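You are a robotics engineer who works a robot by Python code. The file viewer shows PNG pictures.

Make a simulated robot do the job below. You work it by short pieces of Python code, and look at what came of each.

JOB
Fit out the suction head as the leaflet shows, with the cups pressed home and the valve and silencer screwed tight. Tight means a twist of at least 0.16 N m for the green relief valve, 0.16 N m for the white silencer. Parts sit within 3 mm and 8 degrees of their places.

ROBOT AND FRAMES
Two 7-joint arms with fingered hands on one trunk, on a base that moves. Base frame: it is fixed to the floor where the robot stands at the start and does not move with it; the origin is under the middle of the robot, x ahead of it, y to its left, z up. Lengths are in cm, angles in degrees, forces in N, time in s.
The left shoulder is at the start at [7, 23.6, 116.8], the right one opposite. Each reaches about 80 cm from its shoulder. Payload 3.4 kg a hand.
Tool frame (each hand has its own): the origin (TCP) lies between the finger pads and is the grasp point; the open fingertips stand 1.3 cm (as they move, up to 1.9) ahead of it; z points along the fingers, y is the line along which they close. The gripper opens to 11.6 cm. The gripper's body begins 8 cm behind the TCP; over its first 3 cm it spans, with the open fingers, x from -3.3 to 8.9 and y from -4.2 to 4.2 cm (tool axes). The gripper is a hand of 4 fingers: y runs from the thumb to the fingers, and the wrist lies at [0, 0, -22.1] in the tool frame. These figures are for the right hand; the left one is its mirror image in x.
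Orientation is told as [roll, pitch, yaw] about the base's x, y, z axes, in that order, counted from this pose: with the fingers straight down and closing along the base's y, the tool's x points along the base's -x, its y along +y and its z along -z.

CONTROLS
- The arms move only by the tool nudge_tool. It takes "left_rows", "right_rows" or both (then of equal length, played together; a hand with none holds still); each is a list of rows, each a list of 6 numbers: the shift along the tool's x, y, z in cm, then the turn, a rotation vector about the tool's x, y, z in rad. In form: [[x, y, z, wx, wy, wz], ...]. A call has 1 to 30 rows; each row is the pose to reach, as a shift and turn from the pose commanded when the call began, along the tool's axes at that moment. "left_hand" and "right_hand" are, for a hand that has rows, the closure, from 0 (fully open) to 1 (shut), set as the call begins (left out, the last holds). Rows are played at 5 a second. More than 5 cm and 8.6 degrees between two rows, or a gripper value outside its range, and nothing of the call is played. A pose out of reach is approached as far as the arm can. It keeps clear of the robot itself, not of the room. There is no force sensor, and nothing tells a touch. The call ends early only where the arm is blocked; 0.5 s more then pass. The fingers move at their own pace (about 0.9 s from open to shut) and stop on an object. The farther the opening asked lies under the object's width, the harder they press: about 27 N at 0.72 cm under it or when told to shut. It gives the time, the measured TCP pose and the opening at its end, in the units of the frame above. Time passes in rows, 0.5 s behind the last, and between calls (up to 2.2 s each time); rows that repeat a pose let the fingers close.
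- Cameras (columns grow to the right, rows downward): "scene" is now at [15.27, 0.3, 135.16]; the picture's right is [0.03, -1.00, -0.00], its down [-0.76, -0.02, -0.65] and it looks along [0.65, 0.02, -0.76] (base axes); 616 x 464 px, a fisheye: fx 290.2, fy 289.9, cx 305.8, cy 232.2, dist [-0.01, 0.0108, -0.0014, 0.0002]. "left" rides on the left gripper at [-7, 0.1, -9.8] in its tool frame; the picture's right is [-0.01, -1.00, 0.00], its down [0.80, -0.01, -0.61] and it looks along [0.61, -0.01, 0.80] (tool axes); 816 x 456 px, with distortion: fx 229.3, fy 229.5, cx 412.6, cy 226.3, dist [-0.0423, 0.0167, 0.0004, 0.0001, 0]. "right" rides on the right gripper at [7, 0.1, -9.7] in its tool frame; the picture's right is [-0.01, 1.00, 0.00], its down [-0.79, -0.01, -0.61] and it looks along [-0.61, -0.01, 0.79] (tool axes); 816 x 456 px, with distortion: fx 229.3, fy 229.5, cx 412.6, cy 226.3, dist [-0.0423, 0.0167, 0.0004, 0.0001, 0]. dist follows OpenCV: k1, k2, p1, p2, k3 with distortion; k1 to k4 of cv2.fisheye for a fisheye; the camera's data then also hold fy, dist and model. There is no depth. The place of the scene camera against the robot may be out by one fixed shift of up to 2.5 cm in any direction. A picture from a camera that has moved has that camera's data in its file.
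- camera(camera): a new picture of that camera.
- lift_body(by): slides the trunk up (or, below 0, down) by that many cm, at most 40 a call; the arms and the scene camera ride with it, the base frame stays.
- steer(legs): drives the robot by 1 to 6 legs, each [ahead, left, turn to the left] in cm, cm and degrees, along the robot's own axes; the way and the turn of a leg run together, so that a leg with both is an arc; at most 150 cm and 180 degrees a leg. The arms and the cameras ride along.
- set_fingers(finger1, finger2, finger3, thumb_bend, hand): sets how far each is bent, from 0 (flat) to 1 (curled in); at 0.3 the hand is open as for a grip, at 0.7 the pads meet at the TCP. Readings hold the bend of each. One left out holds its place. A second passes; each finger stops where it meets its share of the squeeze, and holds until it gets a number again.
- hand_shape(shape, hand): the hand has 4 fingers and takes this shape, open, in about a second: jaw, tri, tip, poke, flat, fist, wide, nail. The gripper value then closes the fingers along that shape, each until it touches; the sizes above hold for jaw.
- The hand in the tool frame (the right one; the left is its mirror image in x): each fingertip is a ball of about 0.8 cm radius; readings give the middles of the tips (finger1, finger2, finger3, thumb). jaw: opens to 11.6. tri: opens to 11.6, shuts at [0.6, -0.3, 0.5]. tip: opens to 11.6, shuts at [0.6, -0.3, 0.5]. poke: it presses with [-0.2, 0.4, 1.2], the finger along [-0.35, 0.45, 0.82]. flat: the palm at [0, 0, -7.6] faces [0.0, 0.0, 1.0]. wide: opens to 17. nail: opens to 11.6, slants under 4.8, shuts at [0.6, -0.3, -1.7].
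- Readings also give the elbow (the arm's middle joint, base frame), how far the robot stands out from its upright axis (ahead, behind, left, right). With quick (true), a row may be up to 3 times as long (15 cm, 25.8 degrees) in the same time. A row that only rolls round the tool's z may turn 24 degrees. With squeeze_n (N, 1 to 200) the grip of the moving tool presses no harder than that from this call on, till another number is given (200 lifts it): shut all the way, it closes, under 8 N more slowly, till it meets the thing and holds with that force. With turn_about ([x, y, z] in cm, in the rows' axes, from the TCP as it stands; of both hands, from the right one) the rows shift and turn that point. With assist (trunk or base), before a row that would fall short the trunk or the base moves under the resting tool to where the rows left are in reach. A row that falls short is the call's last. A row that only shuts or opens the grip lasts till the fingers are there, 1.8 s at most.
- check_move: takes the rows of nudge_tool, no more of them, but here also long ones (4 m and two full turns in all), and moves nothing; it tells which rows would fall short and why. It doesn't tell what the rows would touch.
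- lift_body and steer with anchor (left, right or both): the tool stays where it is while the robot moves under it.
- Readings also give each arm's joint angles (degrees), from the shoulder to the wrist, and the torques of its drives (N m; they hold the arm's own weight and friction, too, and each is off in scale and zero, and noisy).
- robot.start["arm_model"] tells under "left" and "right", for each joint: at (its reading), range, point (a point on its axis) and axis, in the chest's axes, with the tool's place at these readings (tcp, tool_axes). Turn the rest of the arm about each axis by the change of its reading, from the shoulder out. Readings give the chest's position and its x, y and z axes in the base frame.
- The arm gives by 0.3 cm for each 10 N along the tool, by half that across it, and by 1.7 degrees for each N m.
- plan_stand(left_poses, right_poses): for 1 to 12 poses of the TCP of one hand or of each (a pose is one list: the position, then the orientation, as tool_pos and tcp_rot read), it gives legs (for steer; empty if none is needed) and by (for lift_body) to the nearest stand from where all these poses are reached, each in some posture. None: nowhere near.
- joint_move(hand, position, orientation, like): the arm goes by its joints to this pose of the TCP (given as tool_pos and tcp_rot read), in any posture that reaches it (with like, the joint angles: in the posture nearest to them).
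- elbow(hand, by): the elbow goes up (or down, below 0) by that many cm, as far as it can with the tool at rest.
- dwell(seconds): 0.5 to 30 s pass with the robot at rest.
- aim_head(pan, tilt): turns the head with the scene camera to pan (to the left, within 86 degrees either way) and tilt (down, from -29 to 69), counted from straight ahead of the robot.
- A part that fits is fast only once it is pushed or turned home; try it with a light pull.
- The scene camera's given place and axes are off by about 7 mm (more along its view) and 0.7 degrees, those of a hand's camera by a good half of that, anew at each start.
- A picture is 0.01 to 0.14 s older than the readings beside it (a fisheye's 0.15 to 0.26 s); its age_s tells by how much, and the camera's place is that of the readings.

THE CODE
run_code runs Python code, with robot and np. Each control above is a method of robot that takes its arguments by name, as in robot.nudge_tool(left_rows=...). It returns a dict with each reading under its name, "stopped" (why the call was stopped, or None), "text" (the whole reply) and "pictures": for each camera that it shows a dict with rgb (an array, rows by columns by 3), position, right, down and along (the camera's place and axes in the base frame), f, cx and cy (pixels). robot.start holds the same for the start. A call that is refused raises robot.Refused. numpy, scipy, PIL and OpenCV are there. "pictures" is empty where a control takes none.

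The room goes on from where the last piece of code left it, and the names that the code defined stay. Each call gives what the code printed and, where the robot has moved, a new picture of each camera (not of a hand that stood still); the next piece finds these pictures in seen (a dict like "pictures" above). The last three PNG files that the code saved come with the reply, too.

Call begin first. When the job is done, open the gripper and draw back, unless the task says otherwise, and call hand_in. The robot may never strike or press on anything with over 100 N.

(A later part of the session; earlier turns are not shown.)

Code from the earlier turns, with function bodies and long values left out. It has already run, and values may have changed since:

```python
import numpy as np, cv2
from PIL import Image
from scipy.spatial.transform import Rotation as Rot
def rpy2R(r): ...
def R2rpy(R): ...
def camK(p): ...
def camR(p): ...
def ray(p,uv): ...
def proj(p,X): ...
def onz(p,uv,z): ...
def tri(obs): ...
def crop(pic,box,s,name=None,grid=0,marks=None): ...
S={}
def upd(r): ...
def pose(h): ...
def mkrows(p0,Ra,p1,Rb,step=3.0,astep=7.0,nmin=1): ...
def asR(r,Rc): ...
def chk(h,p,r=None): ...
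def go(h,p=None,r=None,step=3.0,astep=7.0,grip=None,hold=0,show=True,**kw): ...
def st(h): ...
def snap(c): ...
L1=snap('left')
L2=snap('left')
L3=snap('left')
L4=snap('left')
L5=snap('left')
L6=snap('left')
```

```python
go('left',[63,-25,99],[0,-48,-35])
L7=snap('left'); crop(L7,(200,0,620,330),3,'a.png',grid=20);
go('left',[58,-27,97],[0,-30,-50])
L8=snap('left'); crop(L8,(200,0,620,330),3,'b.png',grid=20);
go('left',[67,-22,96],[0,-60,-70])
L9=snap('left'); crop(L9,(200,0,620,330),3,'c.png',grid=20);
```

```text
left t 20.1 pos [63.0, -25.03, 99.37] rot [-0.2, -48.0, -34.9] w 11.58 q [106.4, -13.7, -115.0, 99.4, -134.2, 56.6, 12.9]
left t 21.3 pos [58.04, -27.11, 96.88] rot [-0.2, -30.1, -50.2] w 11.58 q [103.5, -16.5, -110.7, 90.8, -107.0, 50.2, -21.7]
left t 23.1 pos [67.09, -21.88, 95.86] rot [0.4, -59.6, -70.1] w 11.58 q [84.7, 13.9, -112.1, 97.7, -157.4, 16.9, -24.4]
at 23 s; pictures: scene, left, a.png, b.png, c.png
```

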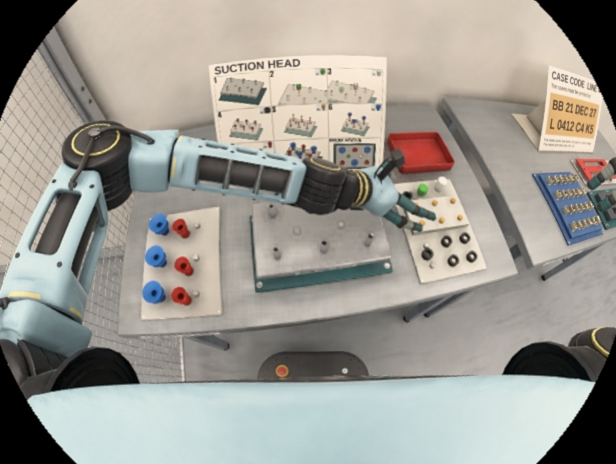

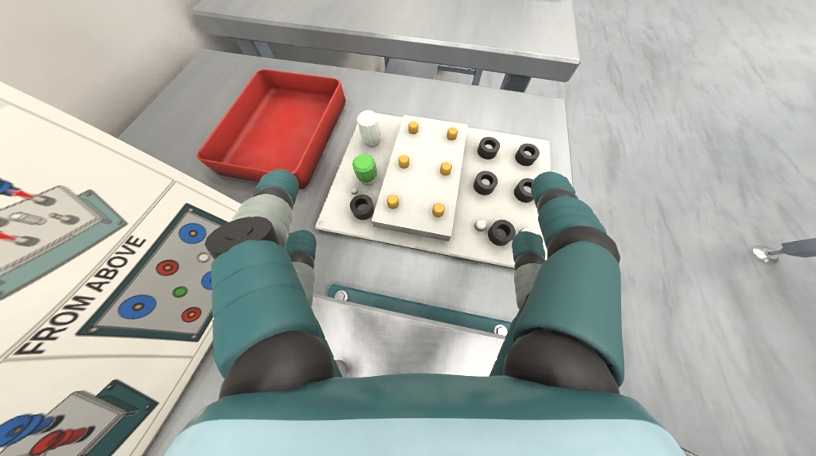

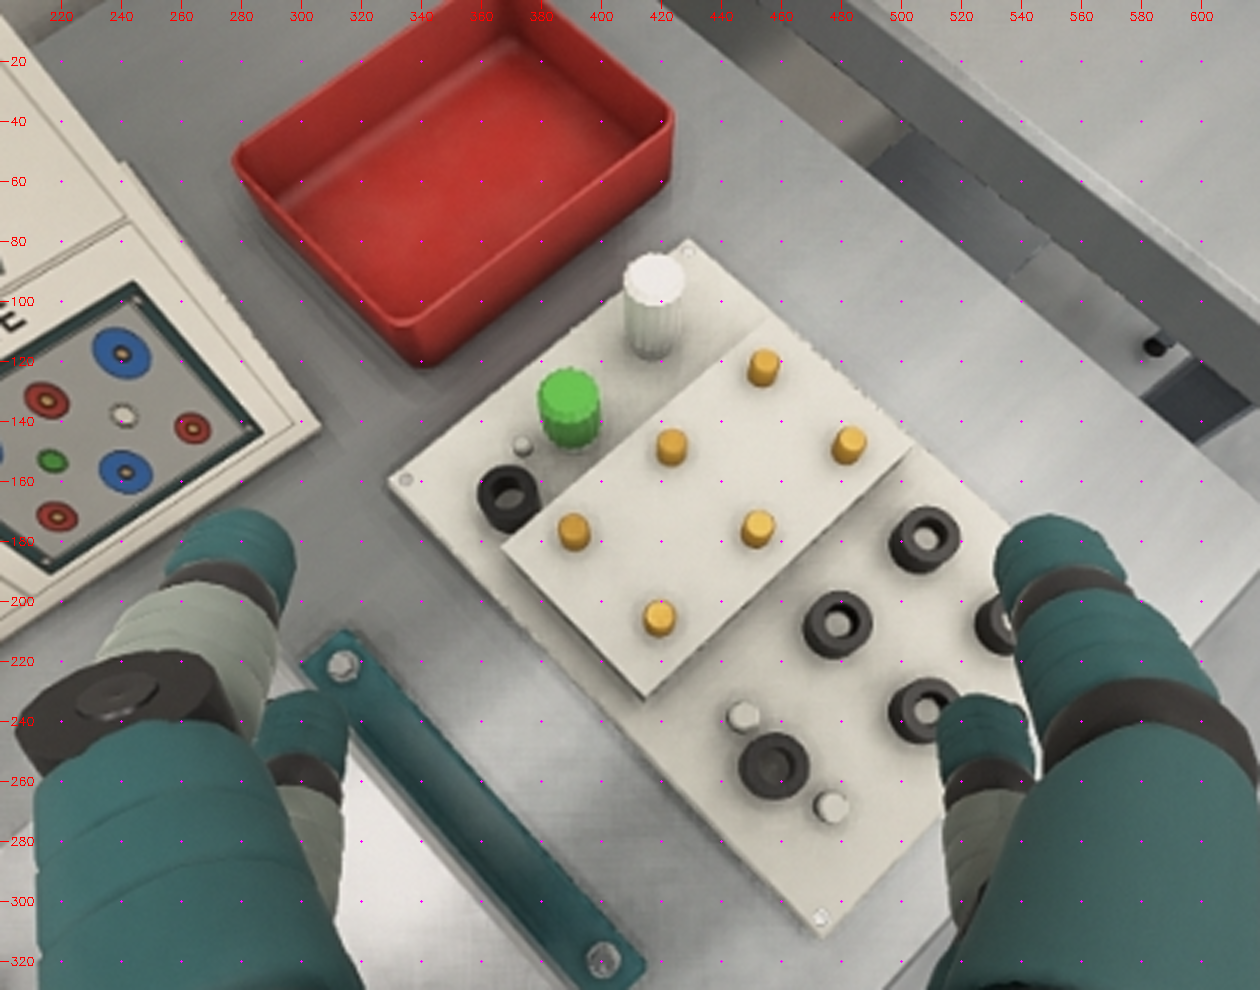

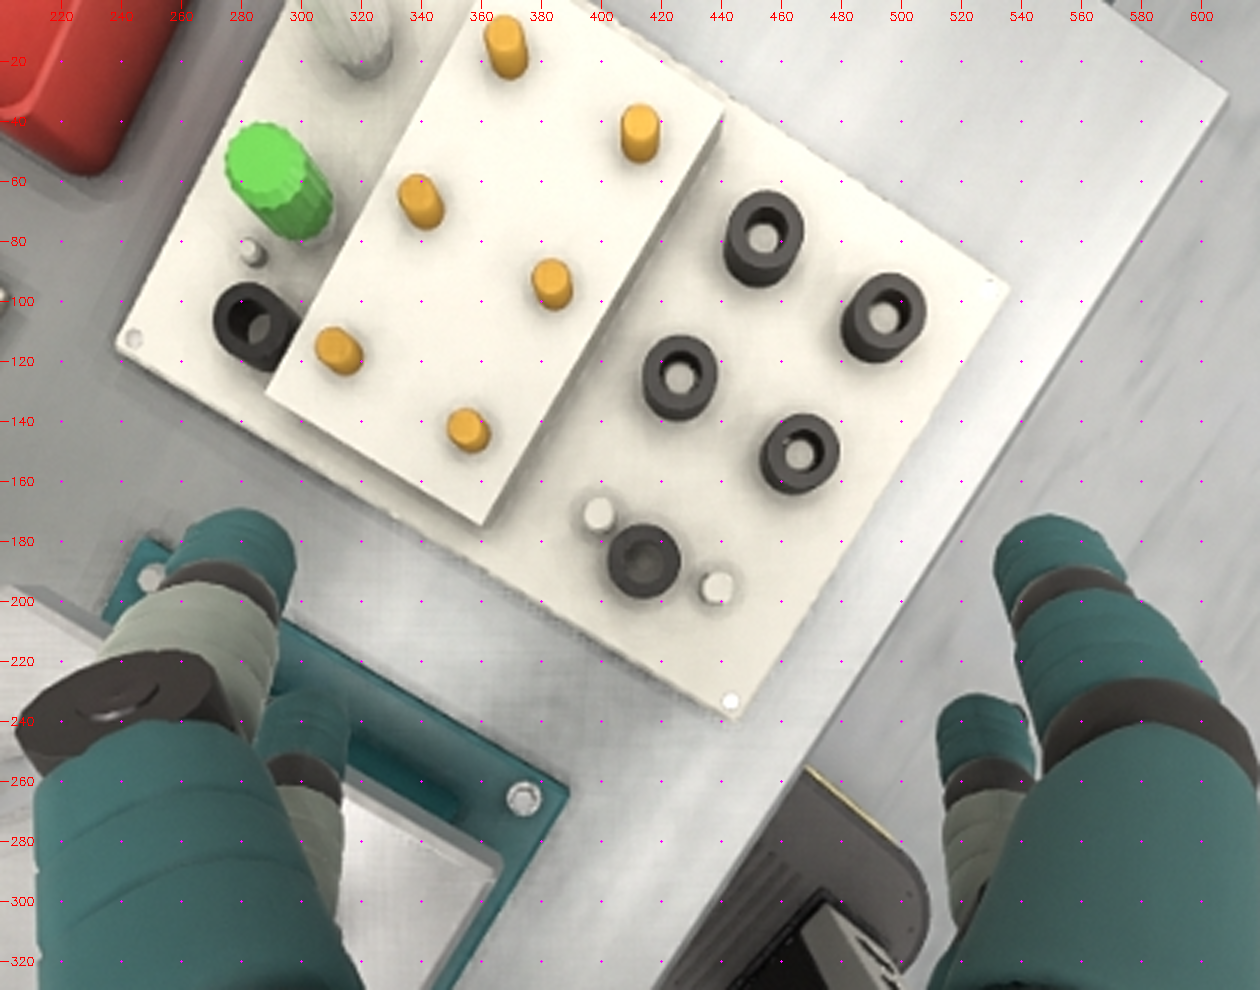

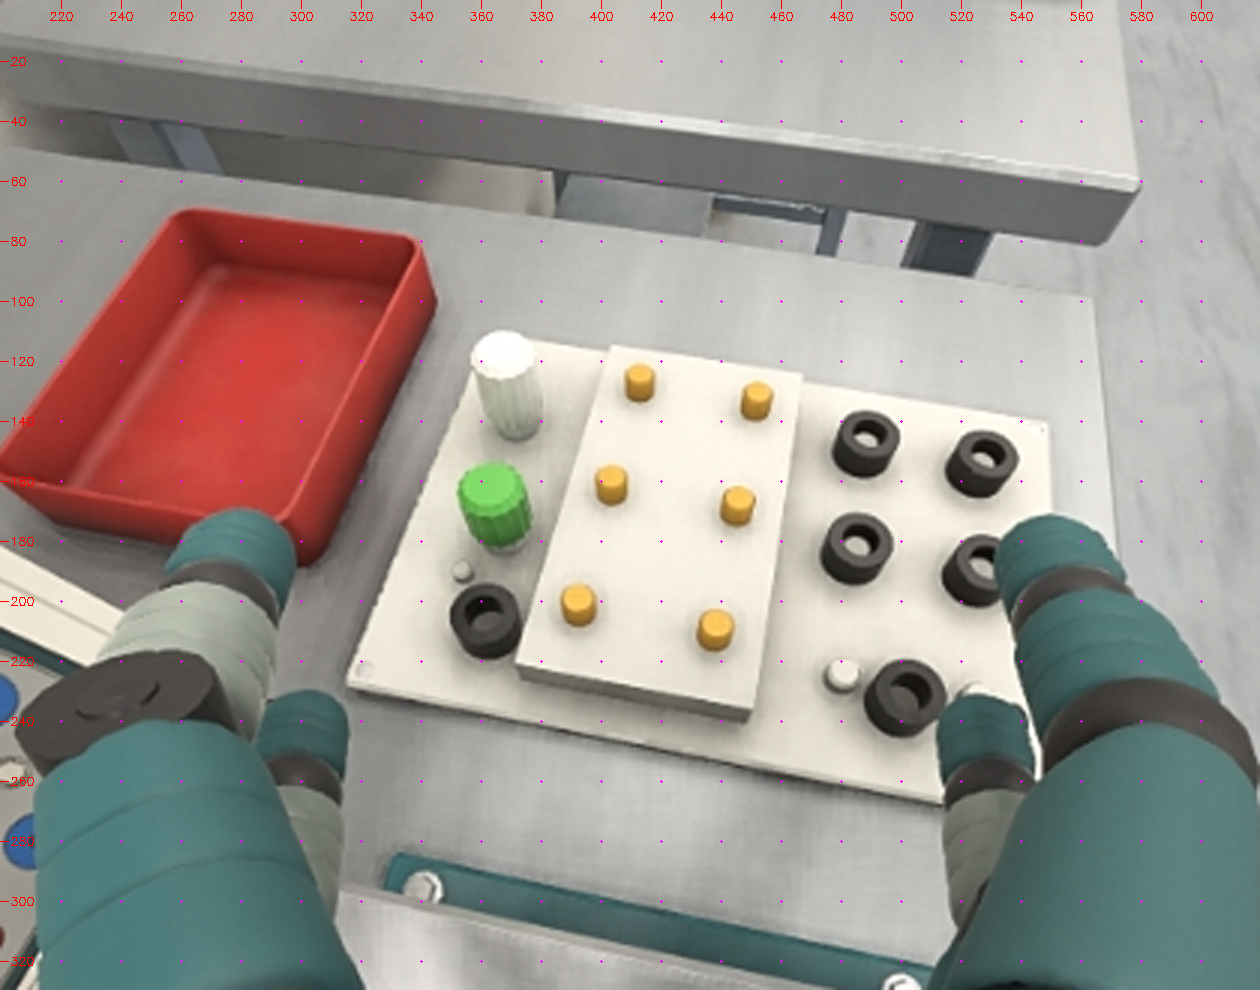

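```python
go('left',[62,-10,101],[0,-50,-70])
L10=snap('left')
go('left',[60,-4,100],[0,-30,-80])
L11=snap('left')
go('left',[58,-4,100],[0,-35,0])
L12=snap('left')
go('left',[52,-4,100],[0,-55,0])
L13=snap('left')
Image.fromarray(np.vstack([np.hstack([L10['rgb'],L11['rgb']]),np.hstack([L12['rgb'],L13['rgb']])])).save('a.png')
```

```text
left t 24.7 pos [61.7, -10.31, 100.76] rot [-0.3, -50.3, -69.6] w 11.58 q [106.6, 34.0, -121.1, 125.9, -133.6, 20.8, -37.5]
left t 26.1 pos [60.08, -3.59, 100.25] rot [0.0, -29.8, -80.3] w 11.58 q [125.5, 30.5, -132.0, 124.7, -72.0, 26.5, -94.1]
left t 29.0 pos [57.96, -3.91, 99.82] rot [0.0, -35.0, 0.0] w 11.58 q [113.9, 8.4, -113.3, 131.4, -115.4, 79.3, 37.6]
left t 30.0 pos [54.73, -3.85, 100.16] rot [0.0, -46.1, 0.1] w 11.58 q [115.1, -2.7, -114.7, 137.1, -121.3, 90.5, 54.3]
at 30 s; pictures: scene, left, a.png
```

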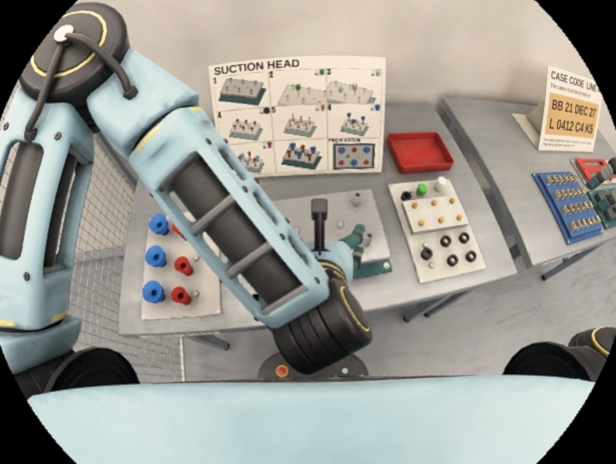

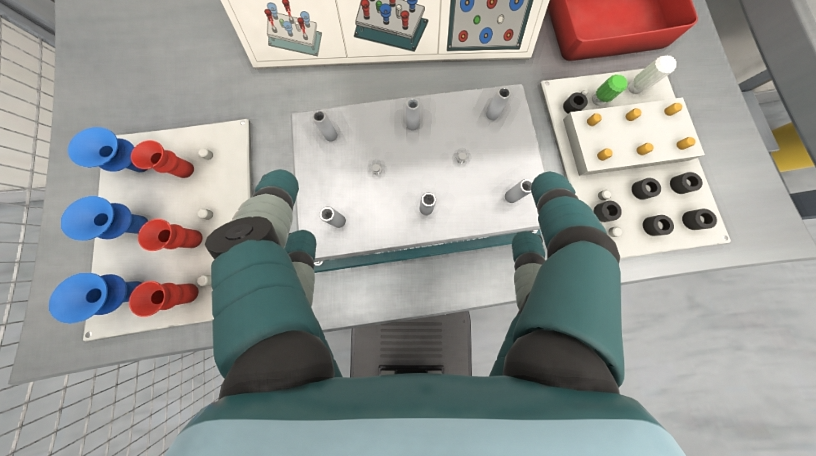

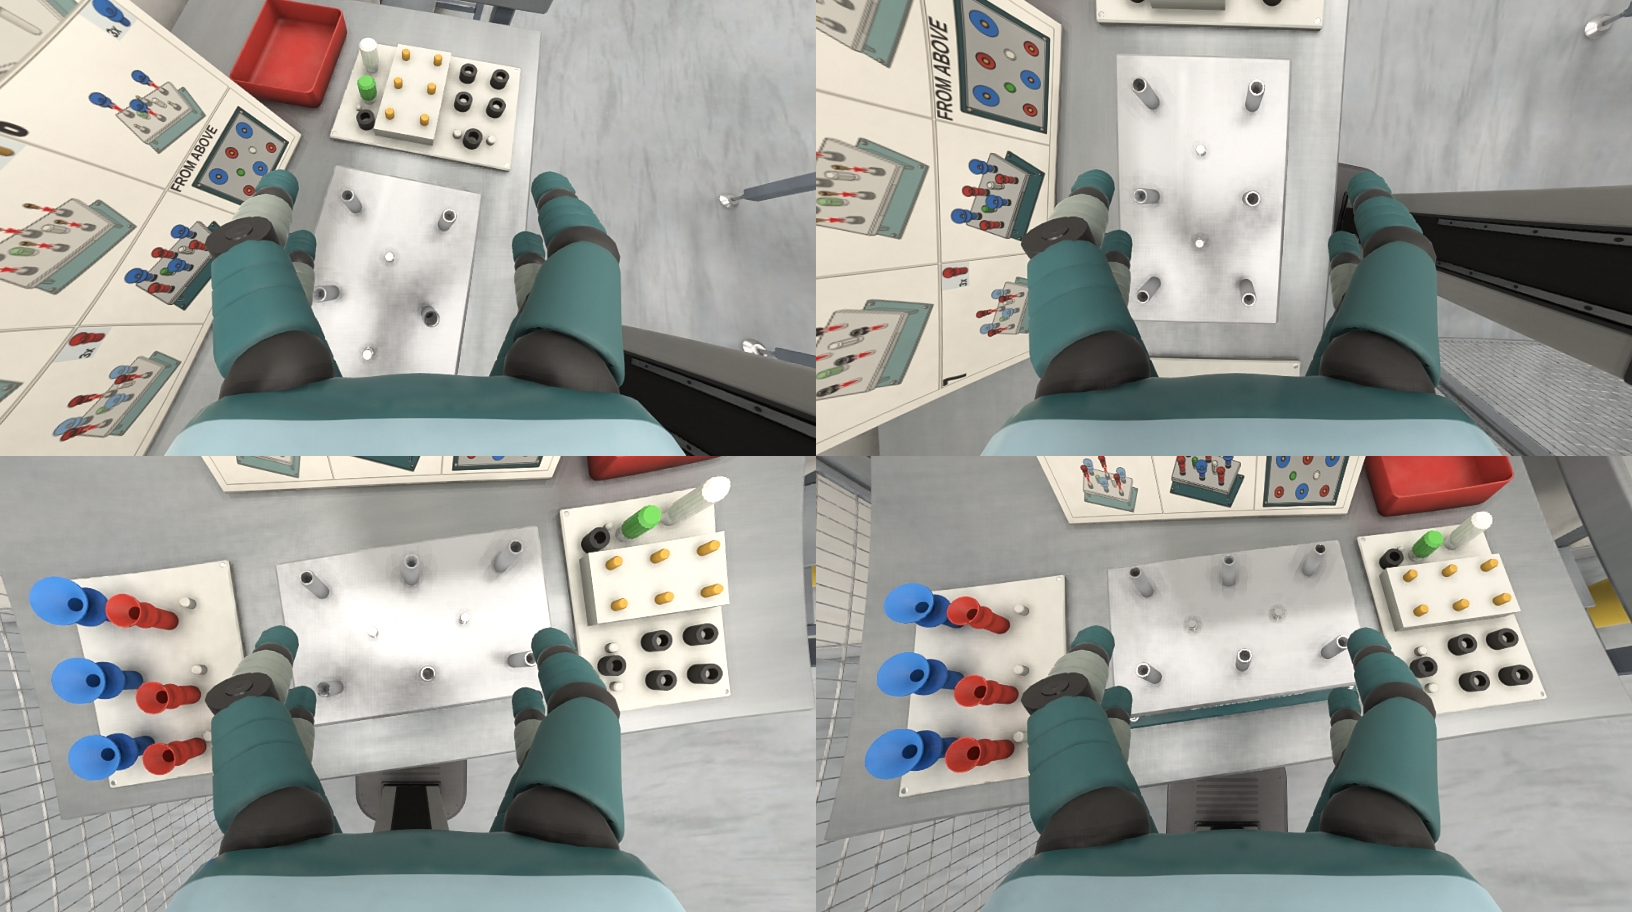

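```python
print(S['text'][:600])
go('left',[60,8,104],[0,-30,0])
L14=snap('left')
go('left',[59,24,100],[0,-35,0])
L15=snap('left')
go('left',[60,22,99],[0,-10,-60])
L16=snap('left')
go('left',[62,5,100],[0,0,-60])
L17=snap('left')
Image.fromarray(np.vstack([np.hstack([L14['rgb'],L15['rgb']]),np.hstack([L16['rgb'],L17['rgb']])])).save('a.png')
```

```text
taken
left t 31.3 pos [58.14, 2.8, 102.47] rot [0.3, -36.4, -0.4] w 11.58 q [121.9, 23.6, -117.3, 144.0, -116.7, 76.9, 34.2]
left t 31.9 pos [58.22, 3.02, 102.23] rot [0.3, -36.4, -0.4] w 11.58 q [122.0, 24.0, -117.7, 144.1, -117.0, 76.8, 34.0]
left t 32.6 pos [58.21, 3.27, 102.28] rot [0.3, -36.0, -0.9] w 11.58 q [122.0, 24.9, -118.0, 144.1, -117.0, 76.0, 32.7]
left t 35.0 pos [61.89, 4.66, 100.04] rot [-0.1, 0.2, -59.8] w 11.58 q [115.5, 30.8, -117.6, 113.9, -74.6, 69.4, -75.1]
at 35 s; pictures: scene, left, a.png
```

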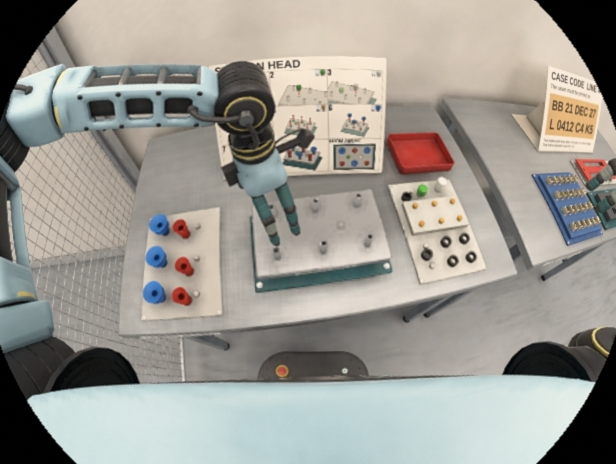

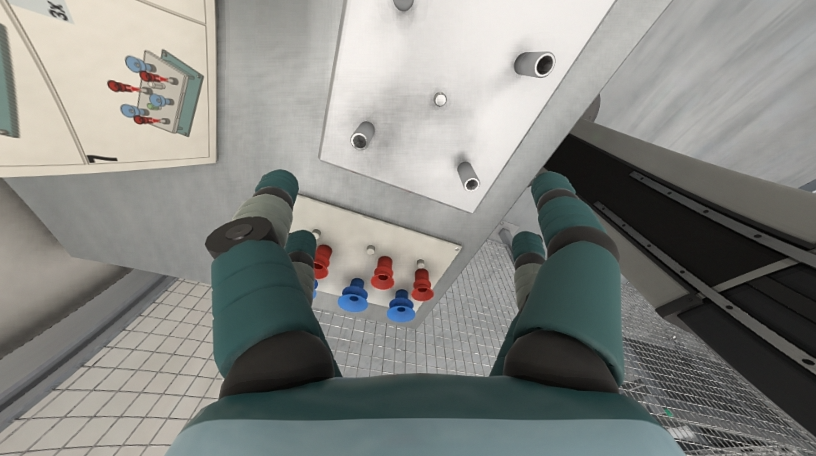

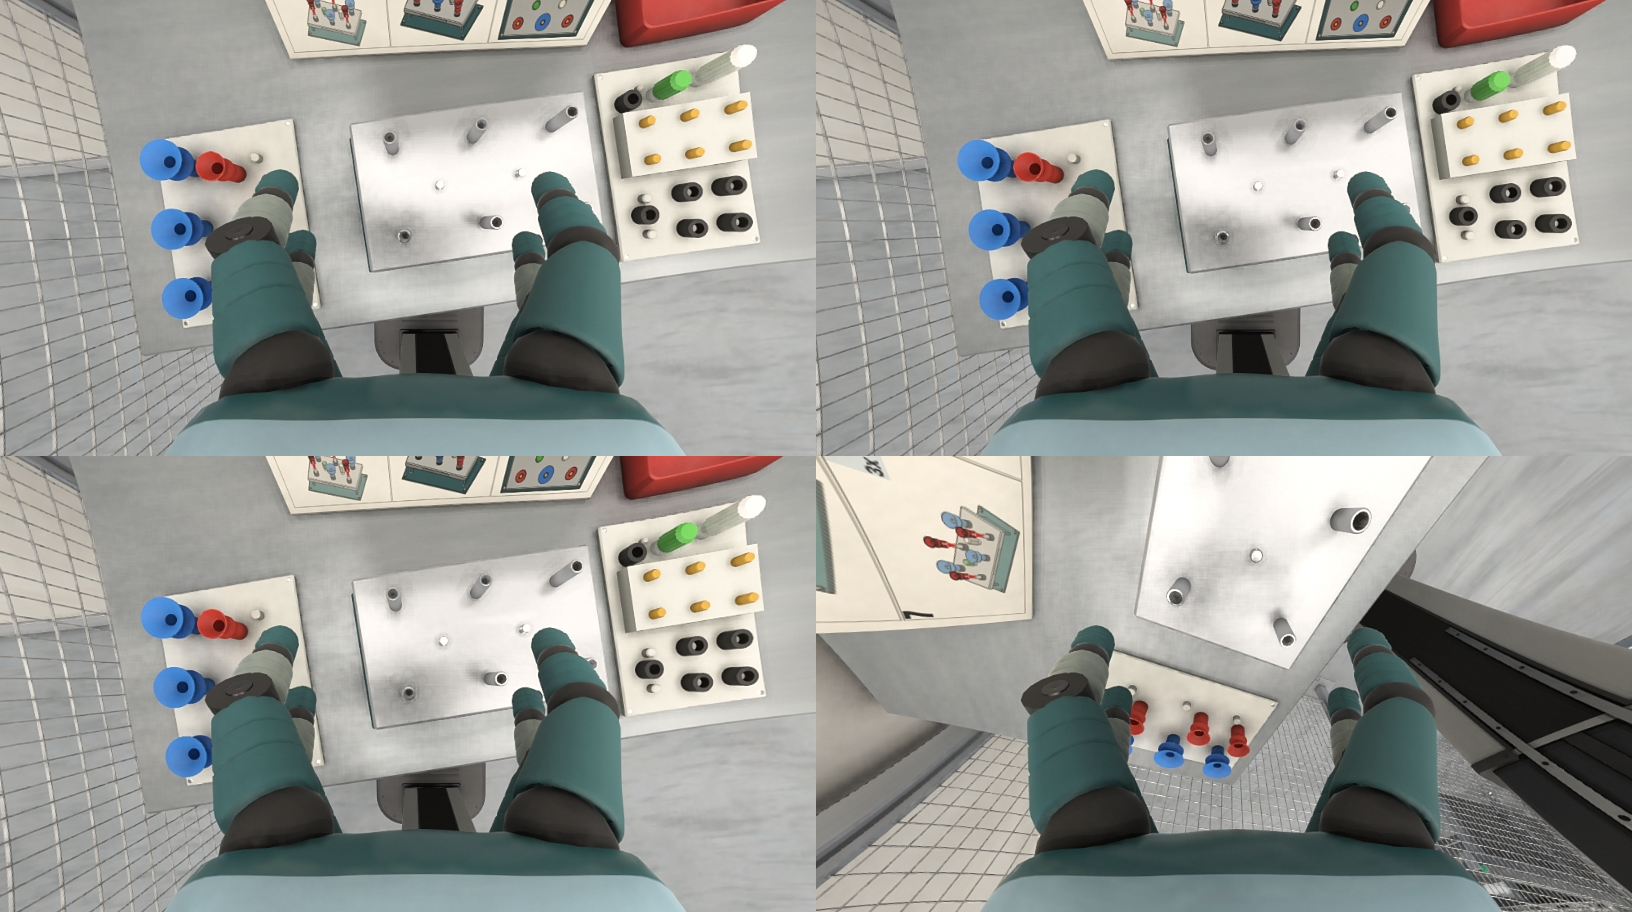

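```python
_go=go
class Short(Exception): pass
def go(h,p=None,r=None,tol=0.8,**kw):
    p0,Ra=pose(h); Rb=asR(r,Ra)
    if p is None: p=p0
    o=_go(h,p,Rb,**kw)
    p1,R1=pose(h)
    e=np.linalg.norm(p1-np.array(p)); a=np.degrees(np.linalg.norm(Rot.from_matrix(R1.T@Rb).as_rotvec()))
    if o.get('stopped') or e>tol or a>3:
        print(o['text'][:400]); raise Short(f'{h} off by {e:.2f} cm {a:.1f} deg')
    return o
go('left',[62,16,100],[0,0,-60])
L18=snap('left')
go('left',[61,24,99],[0,-10,0])
L19=snap('left')
go('left',[56,24,99],[0,-5,40])
L20=snap('left')
go('left',[58,-2,99],[0,0,50])
L21=snap('left')
Image.fromarray(np.vstack([np.hstack([L18['rgb'],L19['rgb']]),np.hstack([L20['rgb'],L21['rgb']])])).save('a.png')
```

```text
left t 36.4 pos [61.93, 16.17, 99.91] rot [0.0, 0.0, -59.9] w 11.58 q [120.8, 53.1, -125.1, 121.6, -79.3, 72.8, -88.9]
left t 38.9 pos [61.21, 23.98, 99.11] rot [0.0, -10.0, 0.2] w 11.58 q [117.2, 77.7, -122.3, 132.0, -97.8, 76.0, -35.9]
left t 40.6 pos [55.9, 24.15, 99.11] rot [0.0, -5.2, 39.8] w 11.58 q [115.2, 81.0, -119.6, 138.8, -96.1, 84.6, 6.9]
left t 43.0 pos [57.88, -2.11, 99.13] rot [-0.1, -0.2, 49.8] w 11.58 q [108.2, 20.7, -108.7, 114.1, -79.1, 72.4, 48.6]
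at 43 s; pictures: scene, left, a.png
```

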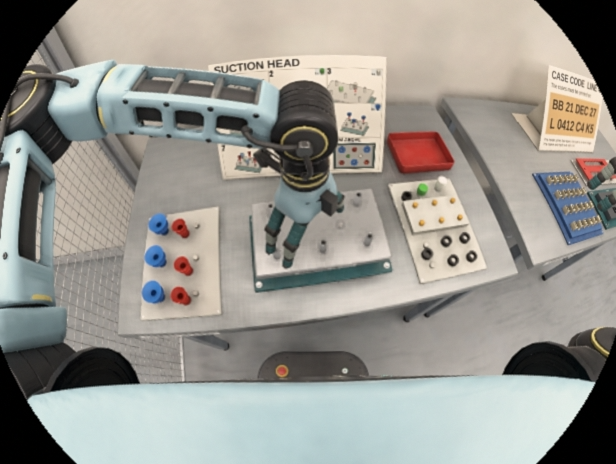

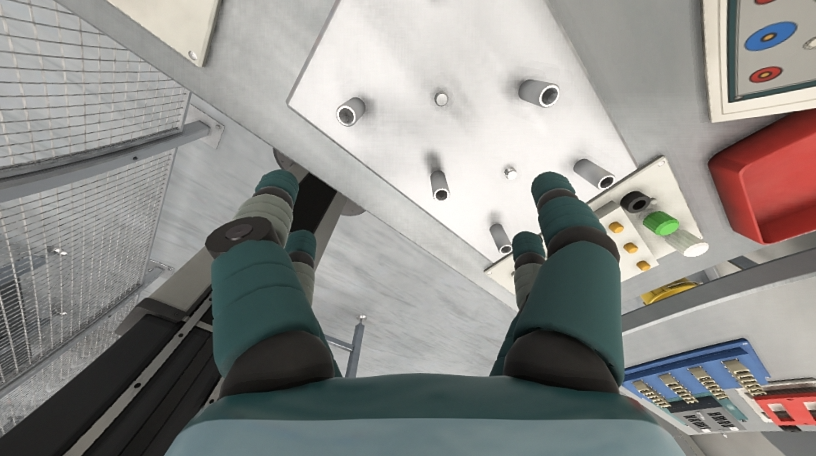

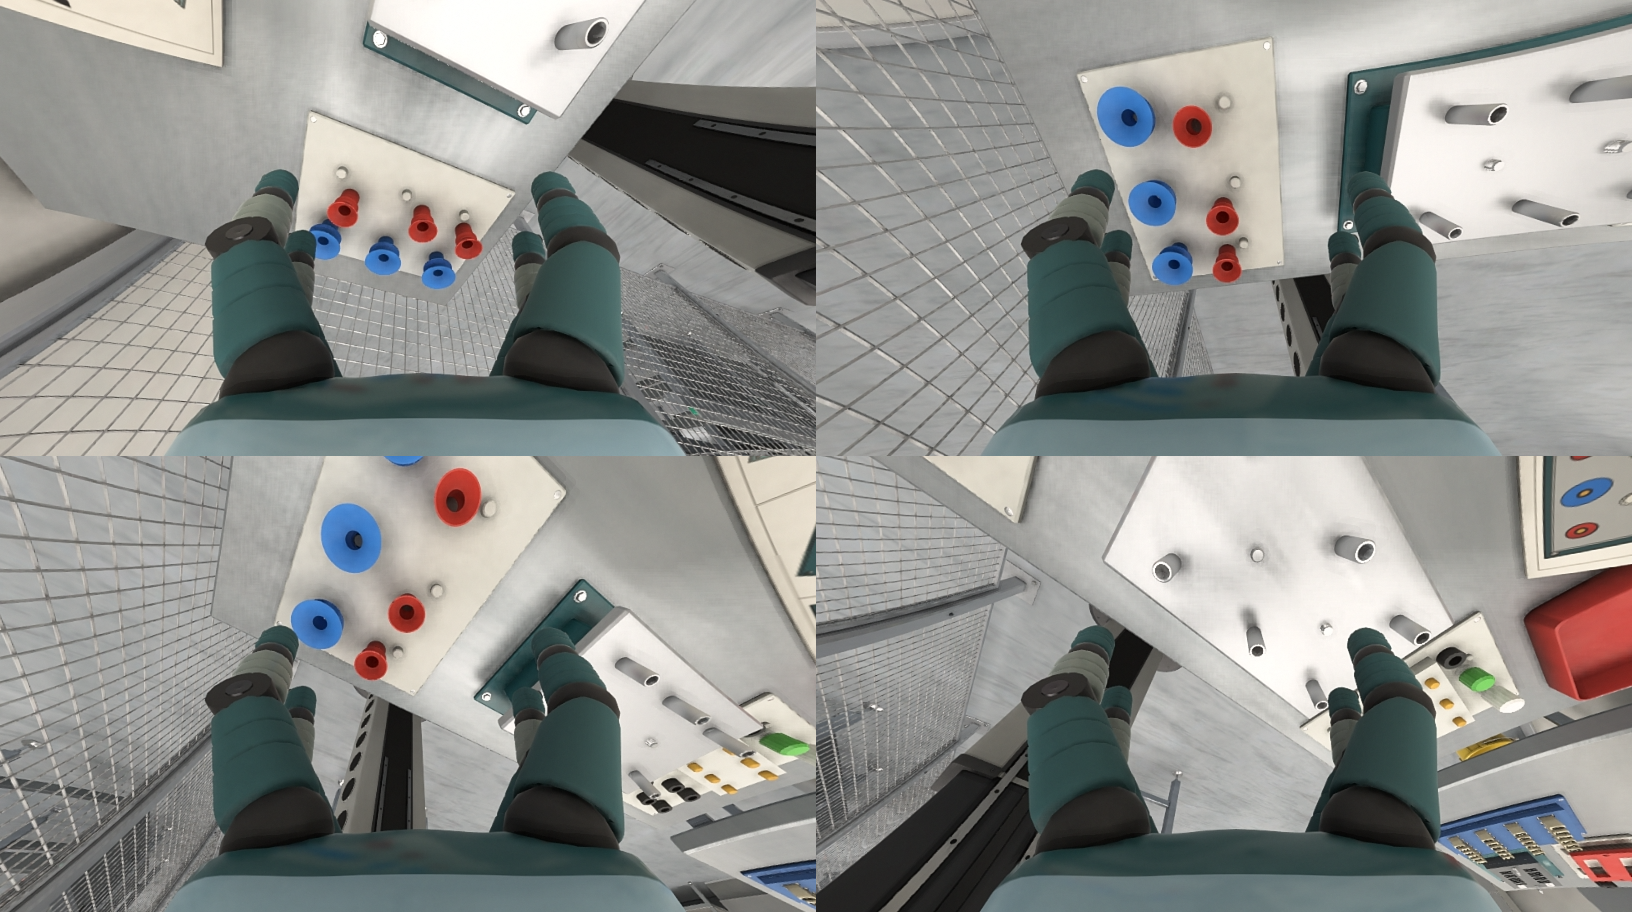

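```python
F={}
obs={'sBL':[(L11,(326,296)),(L12,(307,122)),(L13,(319,116)),(L17,(359,141)),(L14,(389,138))],
'sBM':[(L11,(324,196)),(L12,(411,106)),(L13,(412,104)),(L21,(548,95)),(L14,(481,124))],
'sBR':[(L11,(323,85)),(L12,(515,91)),(L13,(504,93)),(L21,(606,182)),(L14,(571,111))],
'sFL':[(L11,(432,299)),(L13,(327,214)),(L21,(346,116)),(L17,(472,184))],
'sFM':[(L11,(436,198)),(L12,(428,217)),(L13,(428,200)),(L21,(441,194)),(L17,(544,64))],
'sFR':[(L11,(441,88)),(L12,(530,202)),(L13,(526,186)),(L21,(505,249))],
'uL':[(L11,(383,243)),(L12,(373,176)),(L21,(441,99)),(L17,(440,100))],
'uR':[(L11,(384,150)),(L12,(464,162)),(L21,(510,173))],
'bBL':[(L7,(391,177)),(L8,(312.5,116.5)),(L9,(392,201))],
'bBM':[(L7,(423.5,148.5)),(L8,(340,66.5)),(L9,(403,161))],
'bBR':[(L7,(454,122)),(L8,(368,15)),(L9,(413,127))],
'bFL':[(L7,(419.5,205.5)),(L8,(355.5,143)),(L9,(438,209.5))],
'bFM':[(L7,(452,175.5)),(L8,(383.5,94)),(L9,(445.5,168))],
'bFR':[(L7,(482.5,148)),(L8,(413,44)),(L9,(452,133))],
}
for k,v in obs.items():
    F[k],e=tri(v); print(k,F[k],e)
for p in [L7,L11,L17,L21]:
    pp,RR=np.array(p['S']['left_tool_pos']),rpy2R(p['S']['left_tcp_rot'])
    print(RR.T@(p['position']-pp),(RR.T@camR(p)).T.round(4).tolist(),p['age_s'])
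```

```text
sBL [66.2   5.14 92.26] [3.6, 2.7, 2.2, 3.0, 1.7]
sBM [67.55 -3.79 92.31] [3.5, 2.0, 1.5, 2.7, 0.7]
sBR [ 68.92 -12.67  92.36] [3.1, 1.5, 1.9, 3.4, 0.1]
sFL [56.77  3.63 92.53] [2.6, 3.0, 2.1, 1.6]
sFM [58.1  -5.26 92.31] [2.7, 1.8, 1.3, 1.8, 2.6]
sFR [ 59.43 -14.    92.57] [2.7, 1.0, 1.4, 1.9]
uL [62.14 -0.03 89.88] [2.3, 3.7, 1.9, 2.6]
uR [63.5  -8.81 89.87] [2.4, 2.5, 0.8]
bBL [ 71.55 -27.8   84.6 ] [1.5, 0.9, 1.5]
bBM [ 72.45 -33.33  84.48] [1.4, 1.1, 1.3]
bBR [ 73.21 -38.72  84.62] [1.3, 1.2, 1.0]
bFL [ 66.54 -28.57  84.7 ] [1.3, 0.9, 1.2]
bFM [ 67.4  -34.05  84.67] [1.3, 1.1, 1.1]
bFR [ 68.22 -39.53  84.61] [1.3, 1.2, 1.1]
[-6.93 -0.04 -9.75] [[-0.0077, -1.0, -0.0002], [0.795, -0.006, -0.6066], [0.6066, -0.0049, 0.795]] 0.047
[-6.98 -0.03 -9.62] [[-0.0102, -0.9999, 0.0021], [0.7954, -0.0094, -0.606], [0.606, -0.0045, 0.7955]] 0.02
[-6.97  0.13 -9.79] [[-0.0075, -1.0, 0.0006], [0.7941, -0.0063, -0.6077], [0.6077, -0.0041, 0.7941]] 0.039
[-6.94  0.05 -9.71] [[-0.0098, -0.9999, 0.0024], [0.7937, -0.0092, -0.6083], [0.6083, -0.0041, 0.7937]] 0.027
at 43 s; pictures: none, as the robot has not moved
```

```python
lib3=r'''
from scipy.optimize import least_squares
CAL={'left':np.zeros(6),'right':np.zeros(6),'scene':np.zeros(6)}
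def cal(p,c=None):
    if c is None: c=CAL[p['cam']]
    R=camR(p); q=dict(p); q['position']=p['position']+R@c[:3]
    R2=R@Rot.from_rotvec(np.radians(c[3:6])).as_matrix()
    q['right'],q['down'],q['along']=R2[:,0],R2[:,1],R2[:,2]
    return q
def up(p,uv,w,s=6):
    u,v=int(round(uv[0])),int(round(uv[1]))
    im=cv2.copyMakeBorder(p['rgb'],w,w,w,w,cv2.BORDER_REPLICATE)
    c=im[v:v+2*w+1,u:u+2*w+1].astype(np.float32)
    c=cv2.resize(c,None,fx=s,fy=s,interpolation=cv2.INTER_CUBIC)
    return c,(lambda x,y:np.array([u-w+(x+.5)/s-.5,v-w+(y+.5)/s-.5])),(lambda a,b:((a-u+w+.5)*s-.5,(b-v+w+.5)*s-.5))
def blob(mask,xy,maxd):
    n,lab,stt,cen=cv2.connectedComponentsWithStats(mask.astype(np.uint8))
    best=None
    for i in range(1,n):
        d=np.hypot(*(cen[i]-xy))
        if d<maxd and stt[i,4]>100 and (best is None or stt[i,4]>stt[best,4]): best=i
    if best is None: return None
    m=(lab==best).astype(np.uint8)
    cs,_=cv2.findContours(m,cv2.RETR_EXTERNAL,cv2.CHAIN_APPROX_NONE)
    return cv2.convexHull(cs[0]),m
def f_brass(p,uv,w=16):
    c,T,Ti=up(p,uv,w); sat=(c[...,0]-c[...,2])/(c[...,0]+c[...,2]+1)
    b=blob(sat>0.25,np.array(Ti(*uv)),6*6)
    if b is None: return None
    M=cv2.moments(b[1]); return T(M['m10']/M['m00'],M['m01']/M['m00'])
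def f_hole(p,uv,rp):
    w=int(rp*2.2+3); c,T,Ti=up(p,uv,w); g=c.mean(2); x,y=Ti(*uv)
    Y,X=np.mgrid[:g.shape[0],:g.shape[1]]; near=np.hypot(X-x,Y-y)<(rp+3)*6
    lo=np.percentile(g[near],5); 
    b=blob((g<lo+0.33*(np.percentile(g[near],85)-lo))&near,np.array([x,y]),(rp+2)*6)
    if b is None: return None
    M=cv2.moments(b[0]); return T(M['m10']/M['m00'],M['m01']/M['m00'])
def sheet(items,name,w=12,s=5,ncol=12):
    tiles=[]
    for p,uv,lab in items:
        c,T,Ti=up(p,uv,w,s); c=np.clip(c,0,255).astype(np.uint8).copy(); x,y=Ti(*uv)
        cv2.circle(c,(int(round(x)),int(round(y))),1,(255,0,0),-1); cv2.putText(c,lab,(1,10),0,0.38,(0,0,255),1); tiles.append(c)
    while len(tiles)%ncol: tiles.append(np.zeros_like(tiles[0]))
    Image.fromarray(np.vstack([np.hstack(tiles[i:i+ncol]) for i in range(0,len(tiles),ncol)])).save(name)
'''
open('lib3.py','w').write(lib3); exec(lib3)
def BA(O,cams,fix=(),prior=True):
    names=sorted({k for k,_,_ in O}-set(fix))
    ps={p['id']:p for _,p,_ in O}
    def unp(x):
        C=dict(CAL); 
        for i,c in enumerate(cams): C[c]=x[6*i:6*i+6]
        X=dict(F); 
        for i,n in enumerate(names): X[n]=x[6*len(cams)+3*i:6*len(cams)+3*i+3]
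        return C,X
    def res(x):
        C,X=unp(x); Q={i:cal(p,C[p['cam']]) for i,p in ps.items()}
        r=[proj(Q[p['id']],X[k])-uv for k,p,uv in O]
        return np.r_[np.concatenate(r),x[:6*len(cams)]*0.3]
    x0=np.concatenate([CAL[c] for c in cams]+[F[n] for n in names])
    s=least_squares(res,x0,loss='soft_l1',f_scale=0.7)
    C,X=unp(s.x); r=res(s.x)[:2*len(O)].reshape(-1,2)
    try: sd=np.sqrt(np.diag(np.linalg.inv(s.jac.T@s.jac)))*np.sqrt(np.mean(r**2))
    except: sd=np.zeros(99)
    for i,c in enumerate(cams): print(c,C[c],'+-',sd[6*i:6*i+6])
    print('rms',np.sqrt(np.mean(r**2)))
    return C,X,r
O=[(k,p,np.array(uv,float)) for k,v in obs.items() for p,uv in v]
C,X,r=BA(O,['left']); CAL.update(C); F.update(X)
for k in F: print(k,F[k])
# auto features
def handmask(uv):
    u,v=uv
    if u<12 or u>803 or v<12 or v>365: return True
    if v>160 and (195<u<335 or 500<u<635): return True
    return False
O2=[]
for p in [L6,L7,L8,L9,L10,L11,L12,L13,L14,L16,L17,L18,L19,L20,L21]:
    q=cal(p)
    for k in F:
        c=(F[k]-q['position'])@camR(q)
        if c[2]<3: continue
        uv=proj(q,F[k])
        if handmask(uv) or abs(c[0]/c[2])>1.5: continue
        if k[0]=='b': m=f_brass(p,uv)
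        elif k[0]=='s': m=f_hole(p,uv,0.35*229/c[2])
        else: continue
        if m is not None: O2.append((k,p,m))
sheet([(p,uv,k+str(p['id'])) for k,p,uv in O2],'a.png')
```

```text
left [ 0.04  0.21 -0.06  1.22 -0.28  0.21] +- [0.07 0.1  0.04 0.26 0.15 0.16]
rms 0.4902484879229537
sBL [66.4   5.07 92.45]
sBM [67.84 -3.82 92.29]
sBR [ 69.2  -12.84  92.3 ]
sFL [56.9   3.67 92.39]
sFM [58.23 -5.29 92.36]
sFR [ 59.57 -14.18  92.31]
uL [62.33 -0.05 89.49]
uR [63.77 -9.08 89.19]
bBL [ 71.77 -27.98  84.95]
bBM [ 72.64 -33.5   84.93]
bBR [ 73.37 -38.85  85.17]
bFL [ 66.77 -28.72  85.  ]
bFM [ 67.6  -34.18  85.08]
bFR [ 68.38 -39.62  85.12]
at 43 s; pictures: a.png
```

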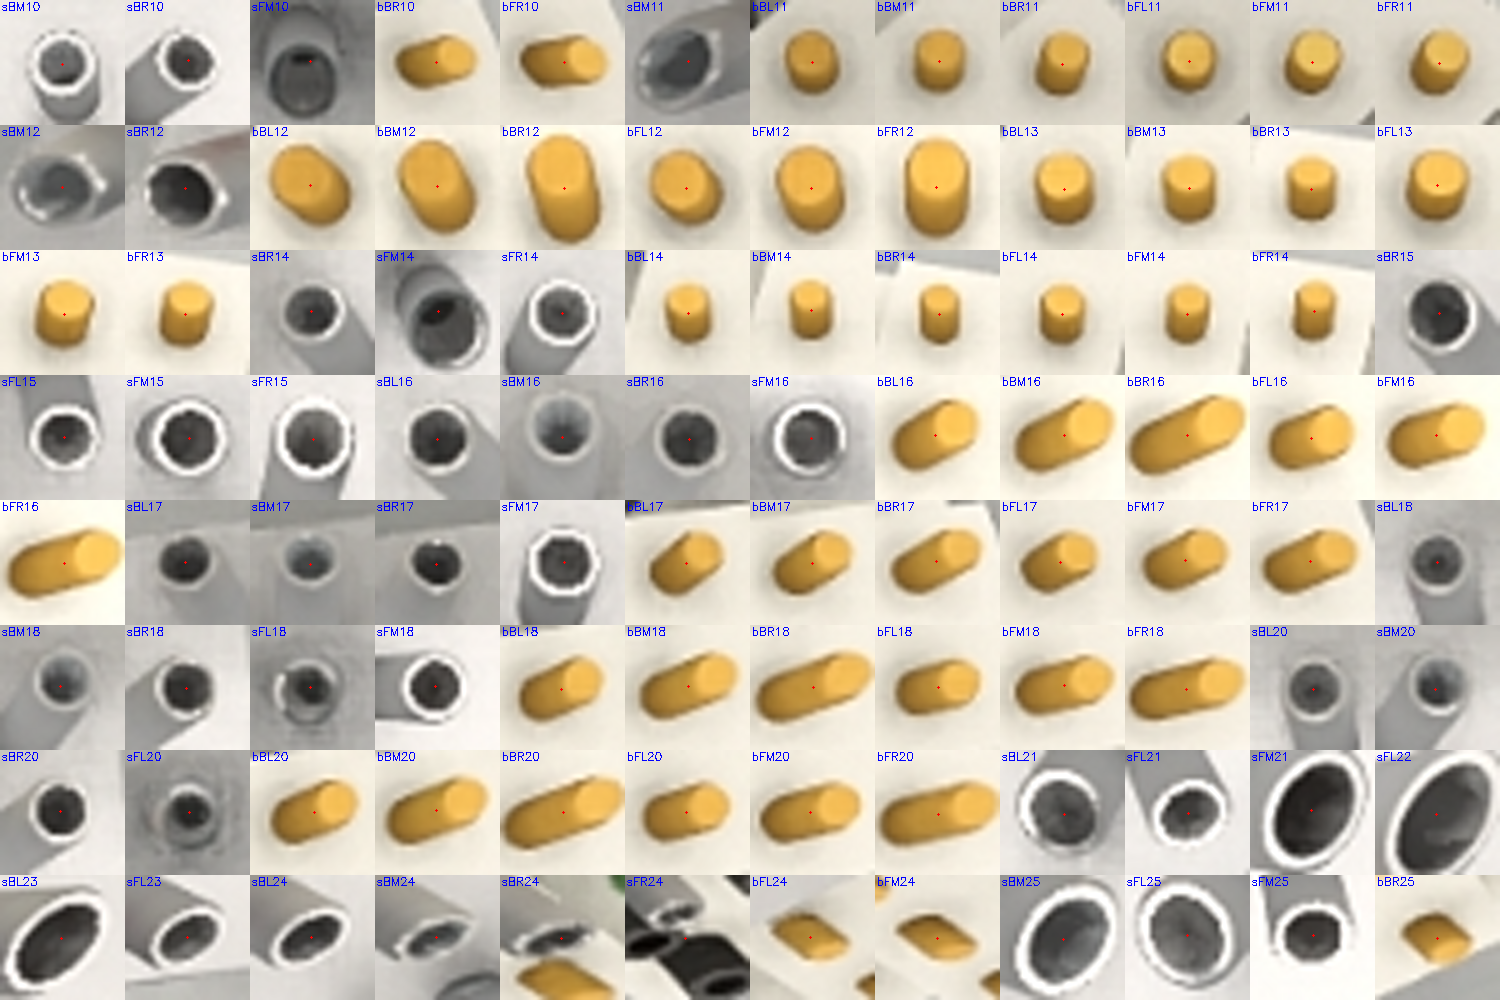

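```python
bad={'sFM10','sBM11','sFM14','sFL18','sFL20','sFR24','sBR24','sBM24','sBM16','sBM17','sBM18','sBM20','sBM12'}
OL=[(k,p,uv) for k,p,uv in O2 if k+str(p['id']) not in bad]+[o for o in O if o[0][0]=='u']
C,X,r=BA(OL,['left']); CAL.update(C); F.update(X)
for k in F: print(k,F[k])
for i in sorted({p['id'] for _,p,_ in OL}):
    m=np.array([p['id']==i for _,p,_ in OL]); print(i,m.sum(),r[m].mean(0),r[m].std(0))
go('left',[58,24,108],[0,0,0])
chk('right',[62,-34,100],[0,0,0])
```

```text
left [-0.06 -0.03 -0.05  0.64 -0.04  0.16] +- [0.03 0.04 0.03 0.08 0.06 0.05]
rms 0.5384917601075719
sBL [66.4   5.1  92.41]
sBM [67.8  -3.72 92.28]
sBR [ 69.14 -12.72  92.41]
sFL [56.9   3.7  92.41]
sFM [58.29 -5.27 92.4 ]
sFR [ 59.68 -13.76  93.34]
uL [62.32 -0.03 89.38]
uR [63.78 -9.07 89.15]
bBL [ 71.68 -27.96  84.95]
bBM [ 72.51 -33.4   84.95]
bBR [ 73.36 -38.85  84.92]
bFL [ 66.74 -28.71  84.94]
bFM [ 67.56 -34.15  84.95]
bFR [ 68.41 -39.6   84.93]
10 4 [ 0.38 -0.02] [0.33 0.09]
11 6 [-0.6  -0.39] [0.12 0.08]
12 7 [-0.01 -0.33] [0.04 0.15]
13 6 [0.69 0.51] [0.09 0.13]
14 8 [ 0.09 -0.31] [0.1  0.22]
15 6 [0.45 0.29] [0.36 0.43]
16 11 [-0.65  0.02] [0.28 0.2 ]
17 9 [-0.12  0.16] [0.13 0.14]
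18 9 [-0.42  0.6 ] [0.12 0.08]
20 8 [ 1.4 -0.7] [0.24 0.09]
21 4 [-0.23 -0.05] [0.24 0.39]
22 1 [-0.52 -0.55] [0. 0.]
23 2 [-0.14  0.14] [0.04 0.11]
24 3 [ 0.21 -0.2 ] [0.04 0.02]
25 6 [0.4 0.4] [0.36 0.4 ]
left t 45.7 pos [57.91, 24.04, 107.93] rot [-0.2, -0.1, 0.1] w 11.58 q [118.3, 77.2, -105.3, 129.1, -77.4, 95.4, -38.4]
every row is in reach
right fingertips at the last pose, as now bent (base frame): [[60.1, -27.3, 99.6], [63.9, -27.3, 99.6], [63.8, -40.5, 99.7], [60.0, -40.5, 99.7]]
at 46 s; pictures: scene, left
```

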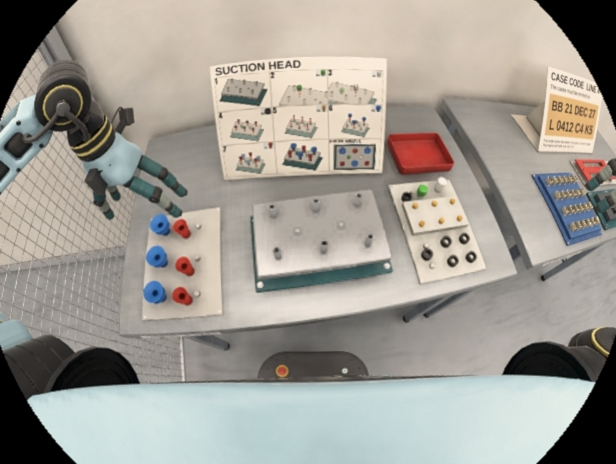

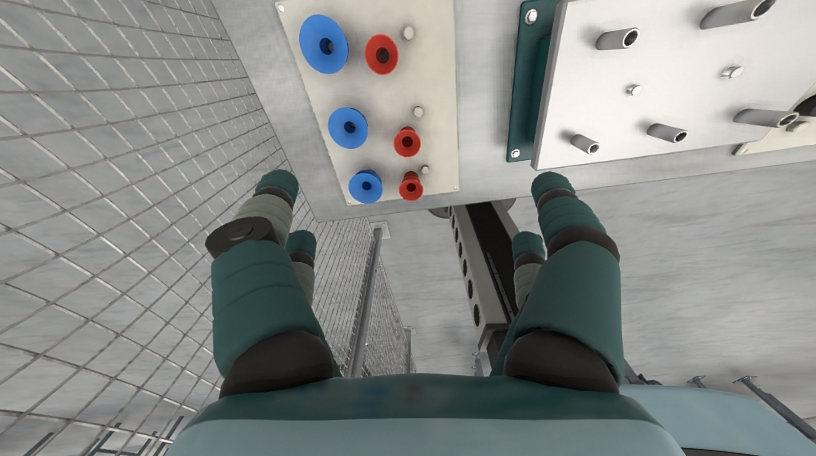

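```python
RS=[]
for p,r in [([66,-34,100],[0,0,0]),([72,-34,96],[0,0,0]),([70,-30,97],[0,0,50]),([70,-38,97],[0,0,-50]),([66,-25,100],[0,20,60]),([64,-8,100],[0,0,60]),([66,-6,99],[0,0,10]),([64,-10,99],[0,0,-40])]:
    go('right',p,r); RS.append(snap('right'))
Image.fromarray(np.vstack([np.hstack([RS[i]['rgb'][:380],RS[i+1]['rgb'][:380]]) for i in (0,2,4,6)])).save('a.png')
```

```text
right t 49.0 pos [65.85, -34.23, 100.46] rot [-0.3, 0.0, -0.1] w 11.61 q [-36.6, 130.0, 22.3, 111.1, -65.4, 61.2, 125.6]
right t 50.2 pos [71.92, -33.31, 96.0] rot [0.2, 0.1, -0.3] w 11.61 q [-53.8, 139.0, 28.9, 93.6, -60.3, 56.7, 119.4]
right t 52.4 pos [70.14, -30.38, 96.57] rot [0.0, -0.1, 50.5] w 11.61 q [-54.5, 136.0, 35.4, 100.7, -67.6, 59.7, 78.2]
right t 56.0 pos [70.17, -38.04, 97.16] rot [0.1, 0.2, -50.2] w 11.61 q [-44.7, 135.7, 18.6, 97.1, -57.5, 55.2, 162.8]
right t 59.9 pos [65.73, -24.9, 99.87] rot [-0.4, 20.3, 59.6] w 11.61 q [-64.3, 146.6, 54.5, 100.1, -72.7, 87.4, 87.0]
right t 60.7 pos [65.62, -22.27, 99.85] rot [-0.2, 16.5, 59.6] w 11.61 q [-65.6, 146.8, 57.6, 101.7, -73.0, 85.3, 90.1]
t: 60.7
left_tool_pos: [57.86, 24.08, 107.83]
left_tcp_rot: [-0.1, 0.0, 0.2]
left_width: 11.58
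left_shape: jaw
left_bend: [0.3, 0.3, 0.3, 0.3]
left_fingertips: [[-1.88, 6.56, 0.56], [1.94, 6.65, 0.55], [1.89, -6.61, 0.5], [-1.89, -6.54, 0.55]]
left_joint angles: [121.2, 77.0, -107.8, 129.1, -76.8, 95.3, -38.4]
left_joint torques: [6.71, -4.25, 5.73, -1.55, -0.07, -0.05, -0.02]
left_elbow: [36.51, 
Traceback (most recent call last):
  File "code18", line 4, in <module>
    go('right',p,r); RS.append(snap('right'))
    ~~^^^^^^^^^^^^^
  File "code14", line 11, in go
    print(o['text'][:400]); raise Short(f'{h} off by {e:.2f} cm {a:.1f} deg')
                            ^^^^^^^^^^^^^^^^^^^^^^^^^^^^^^^^^^^^^^^^^^^^^^^^^
Short: right off by 14.36 cm 16.5 deg
at 61 s; pictures: scene, right
```

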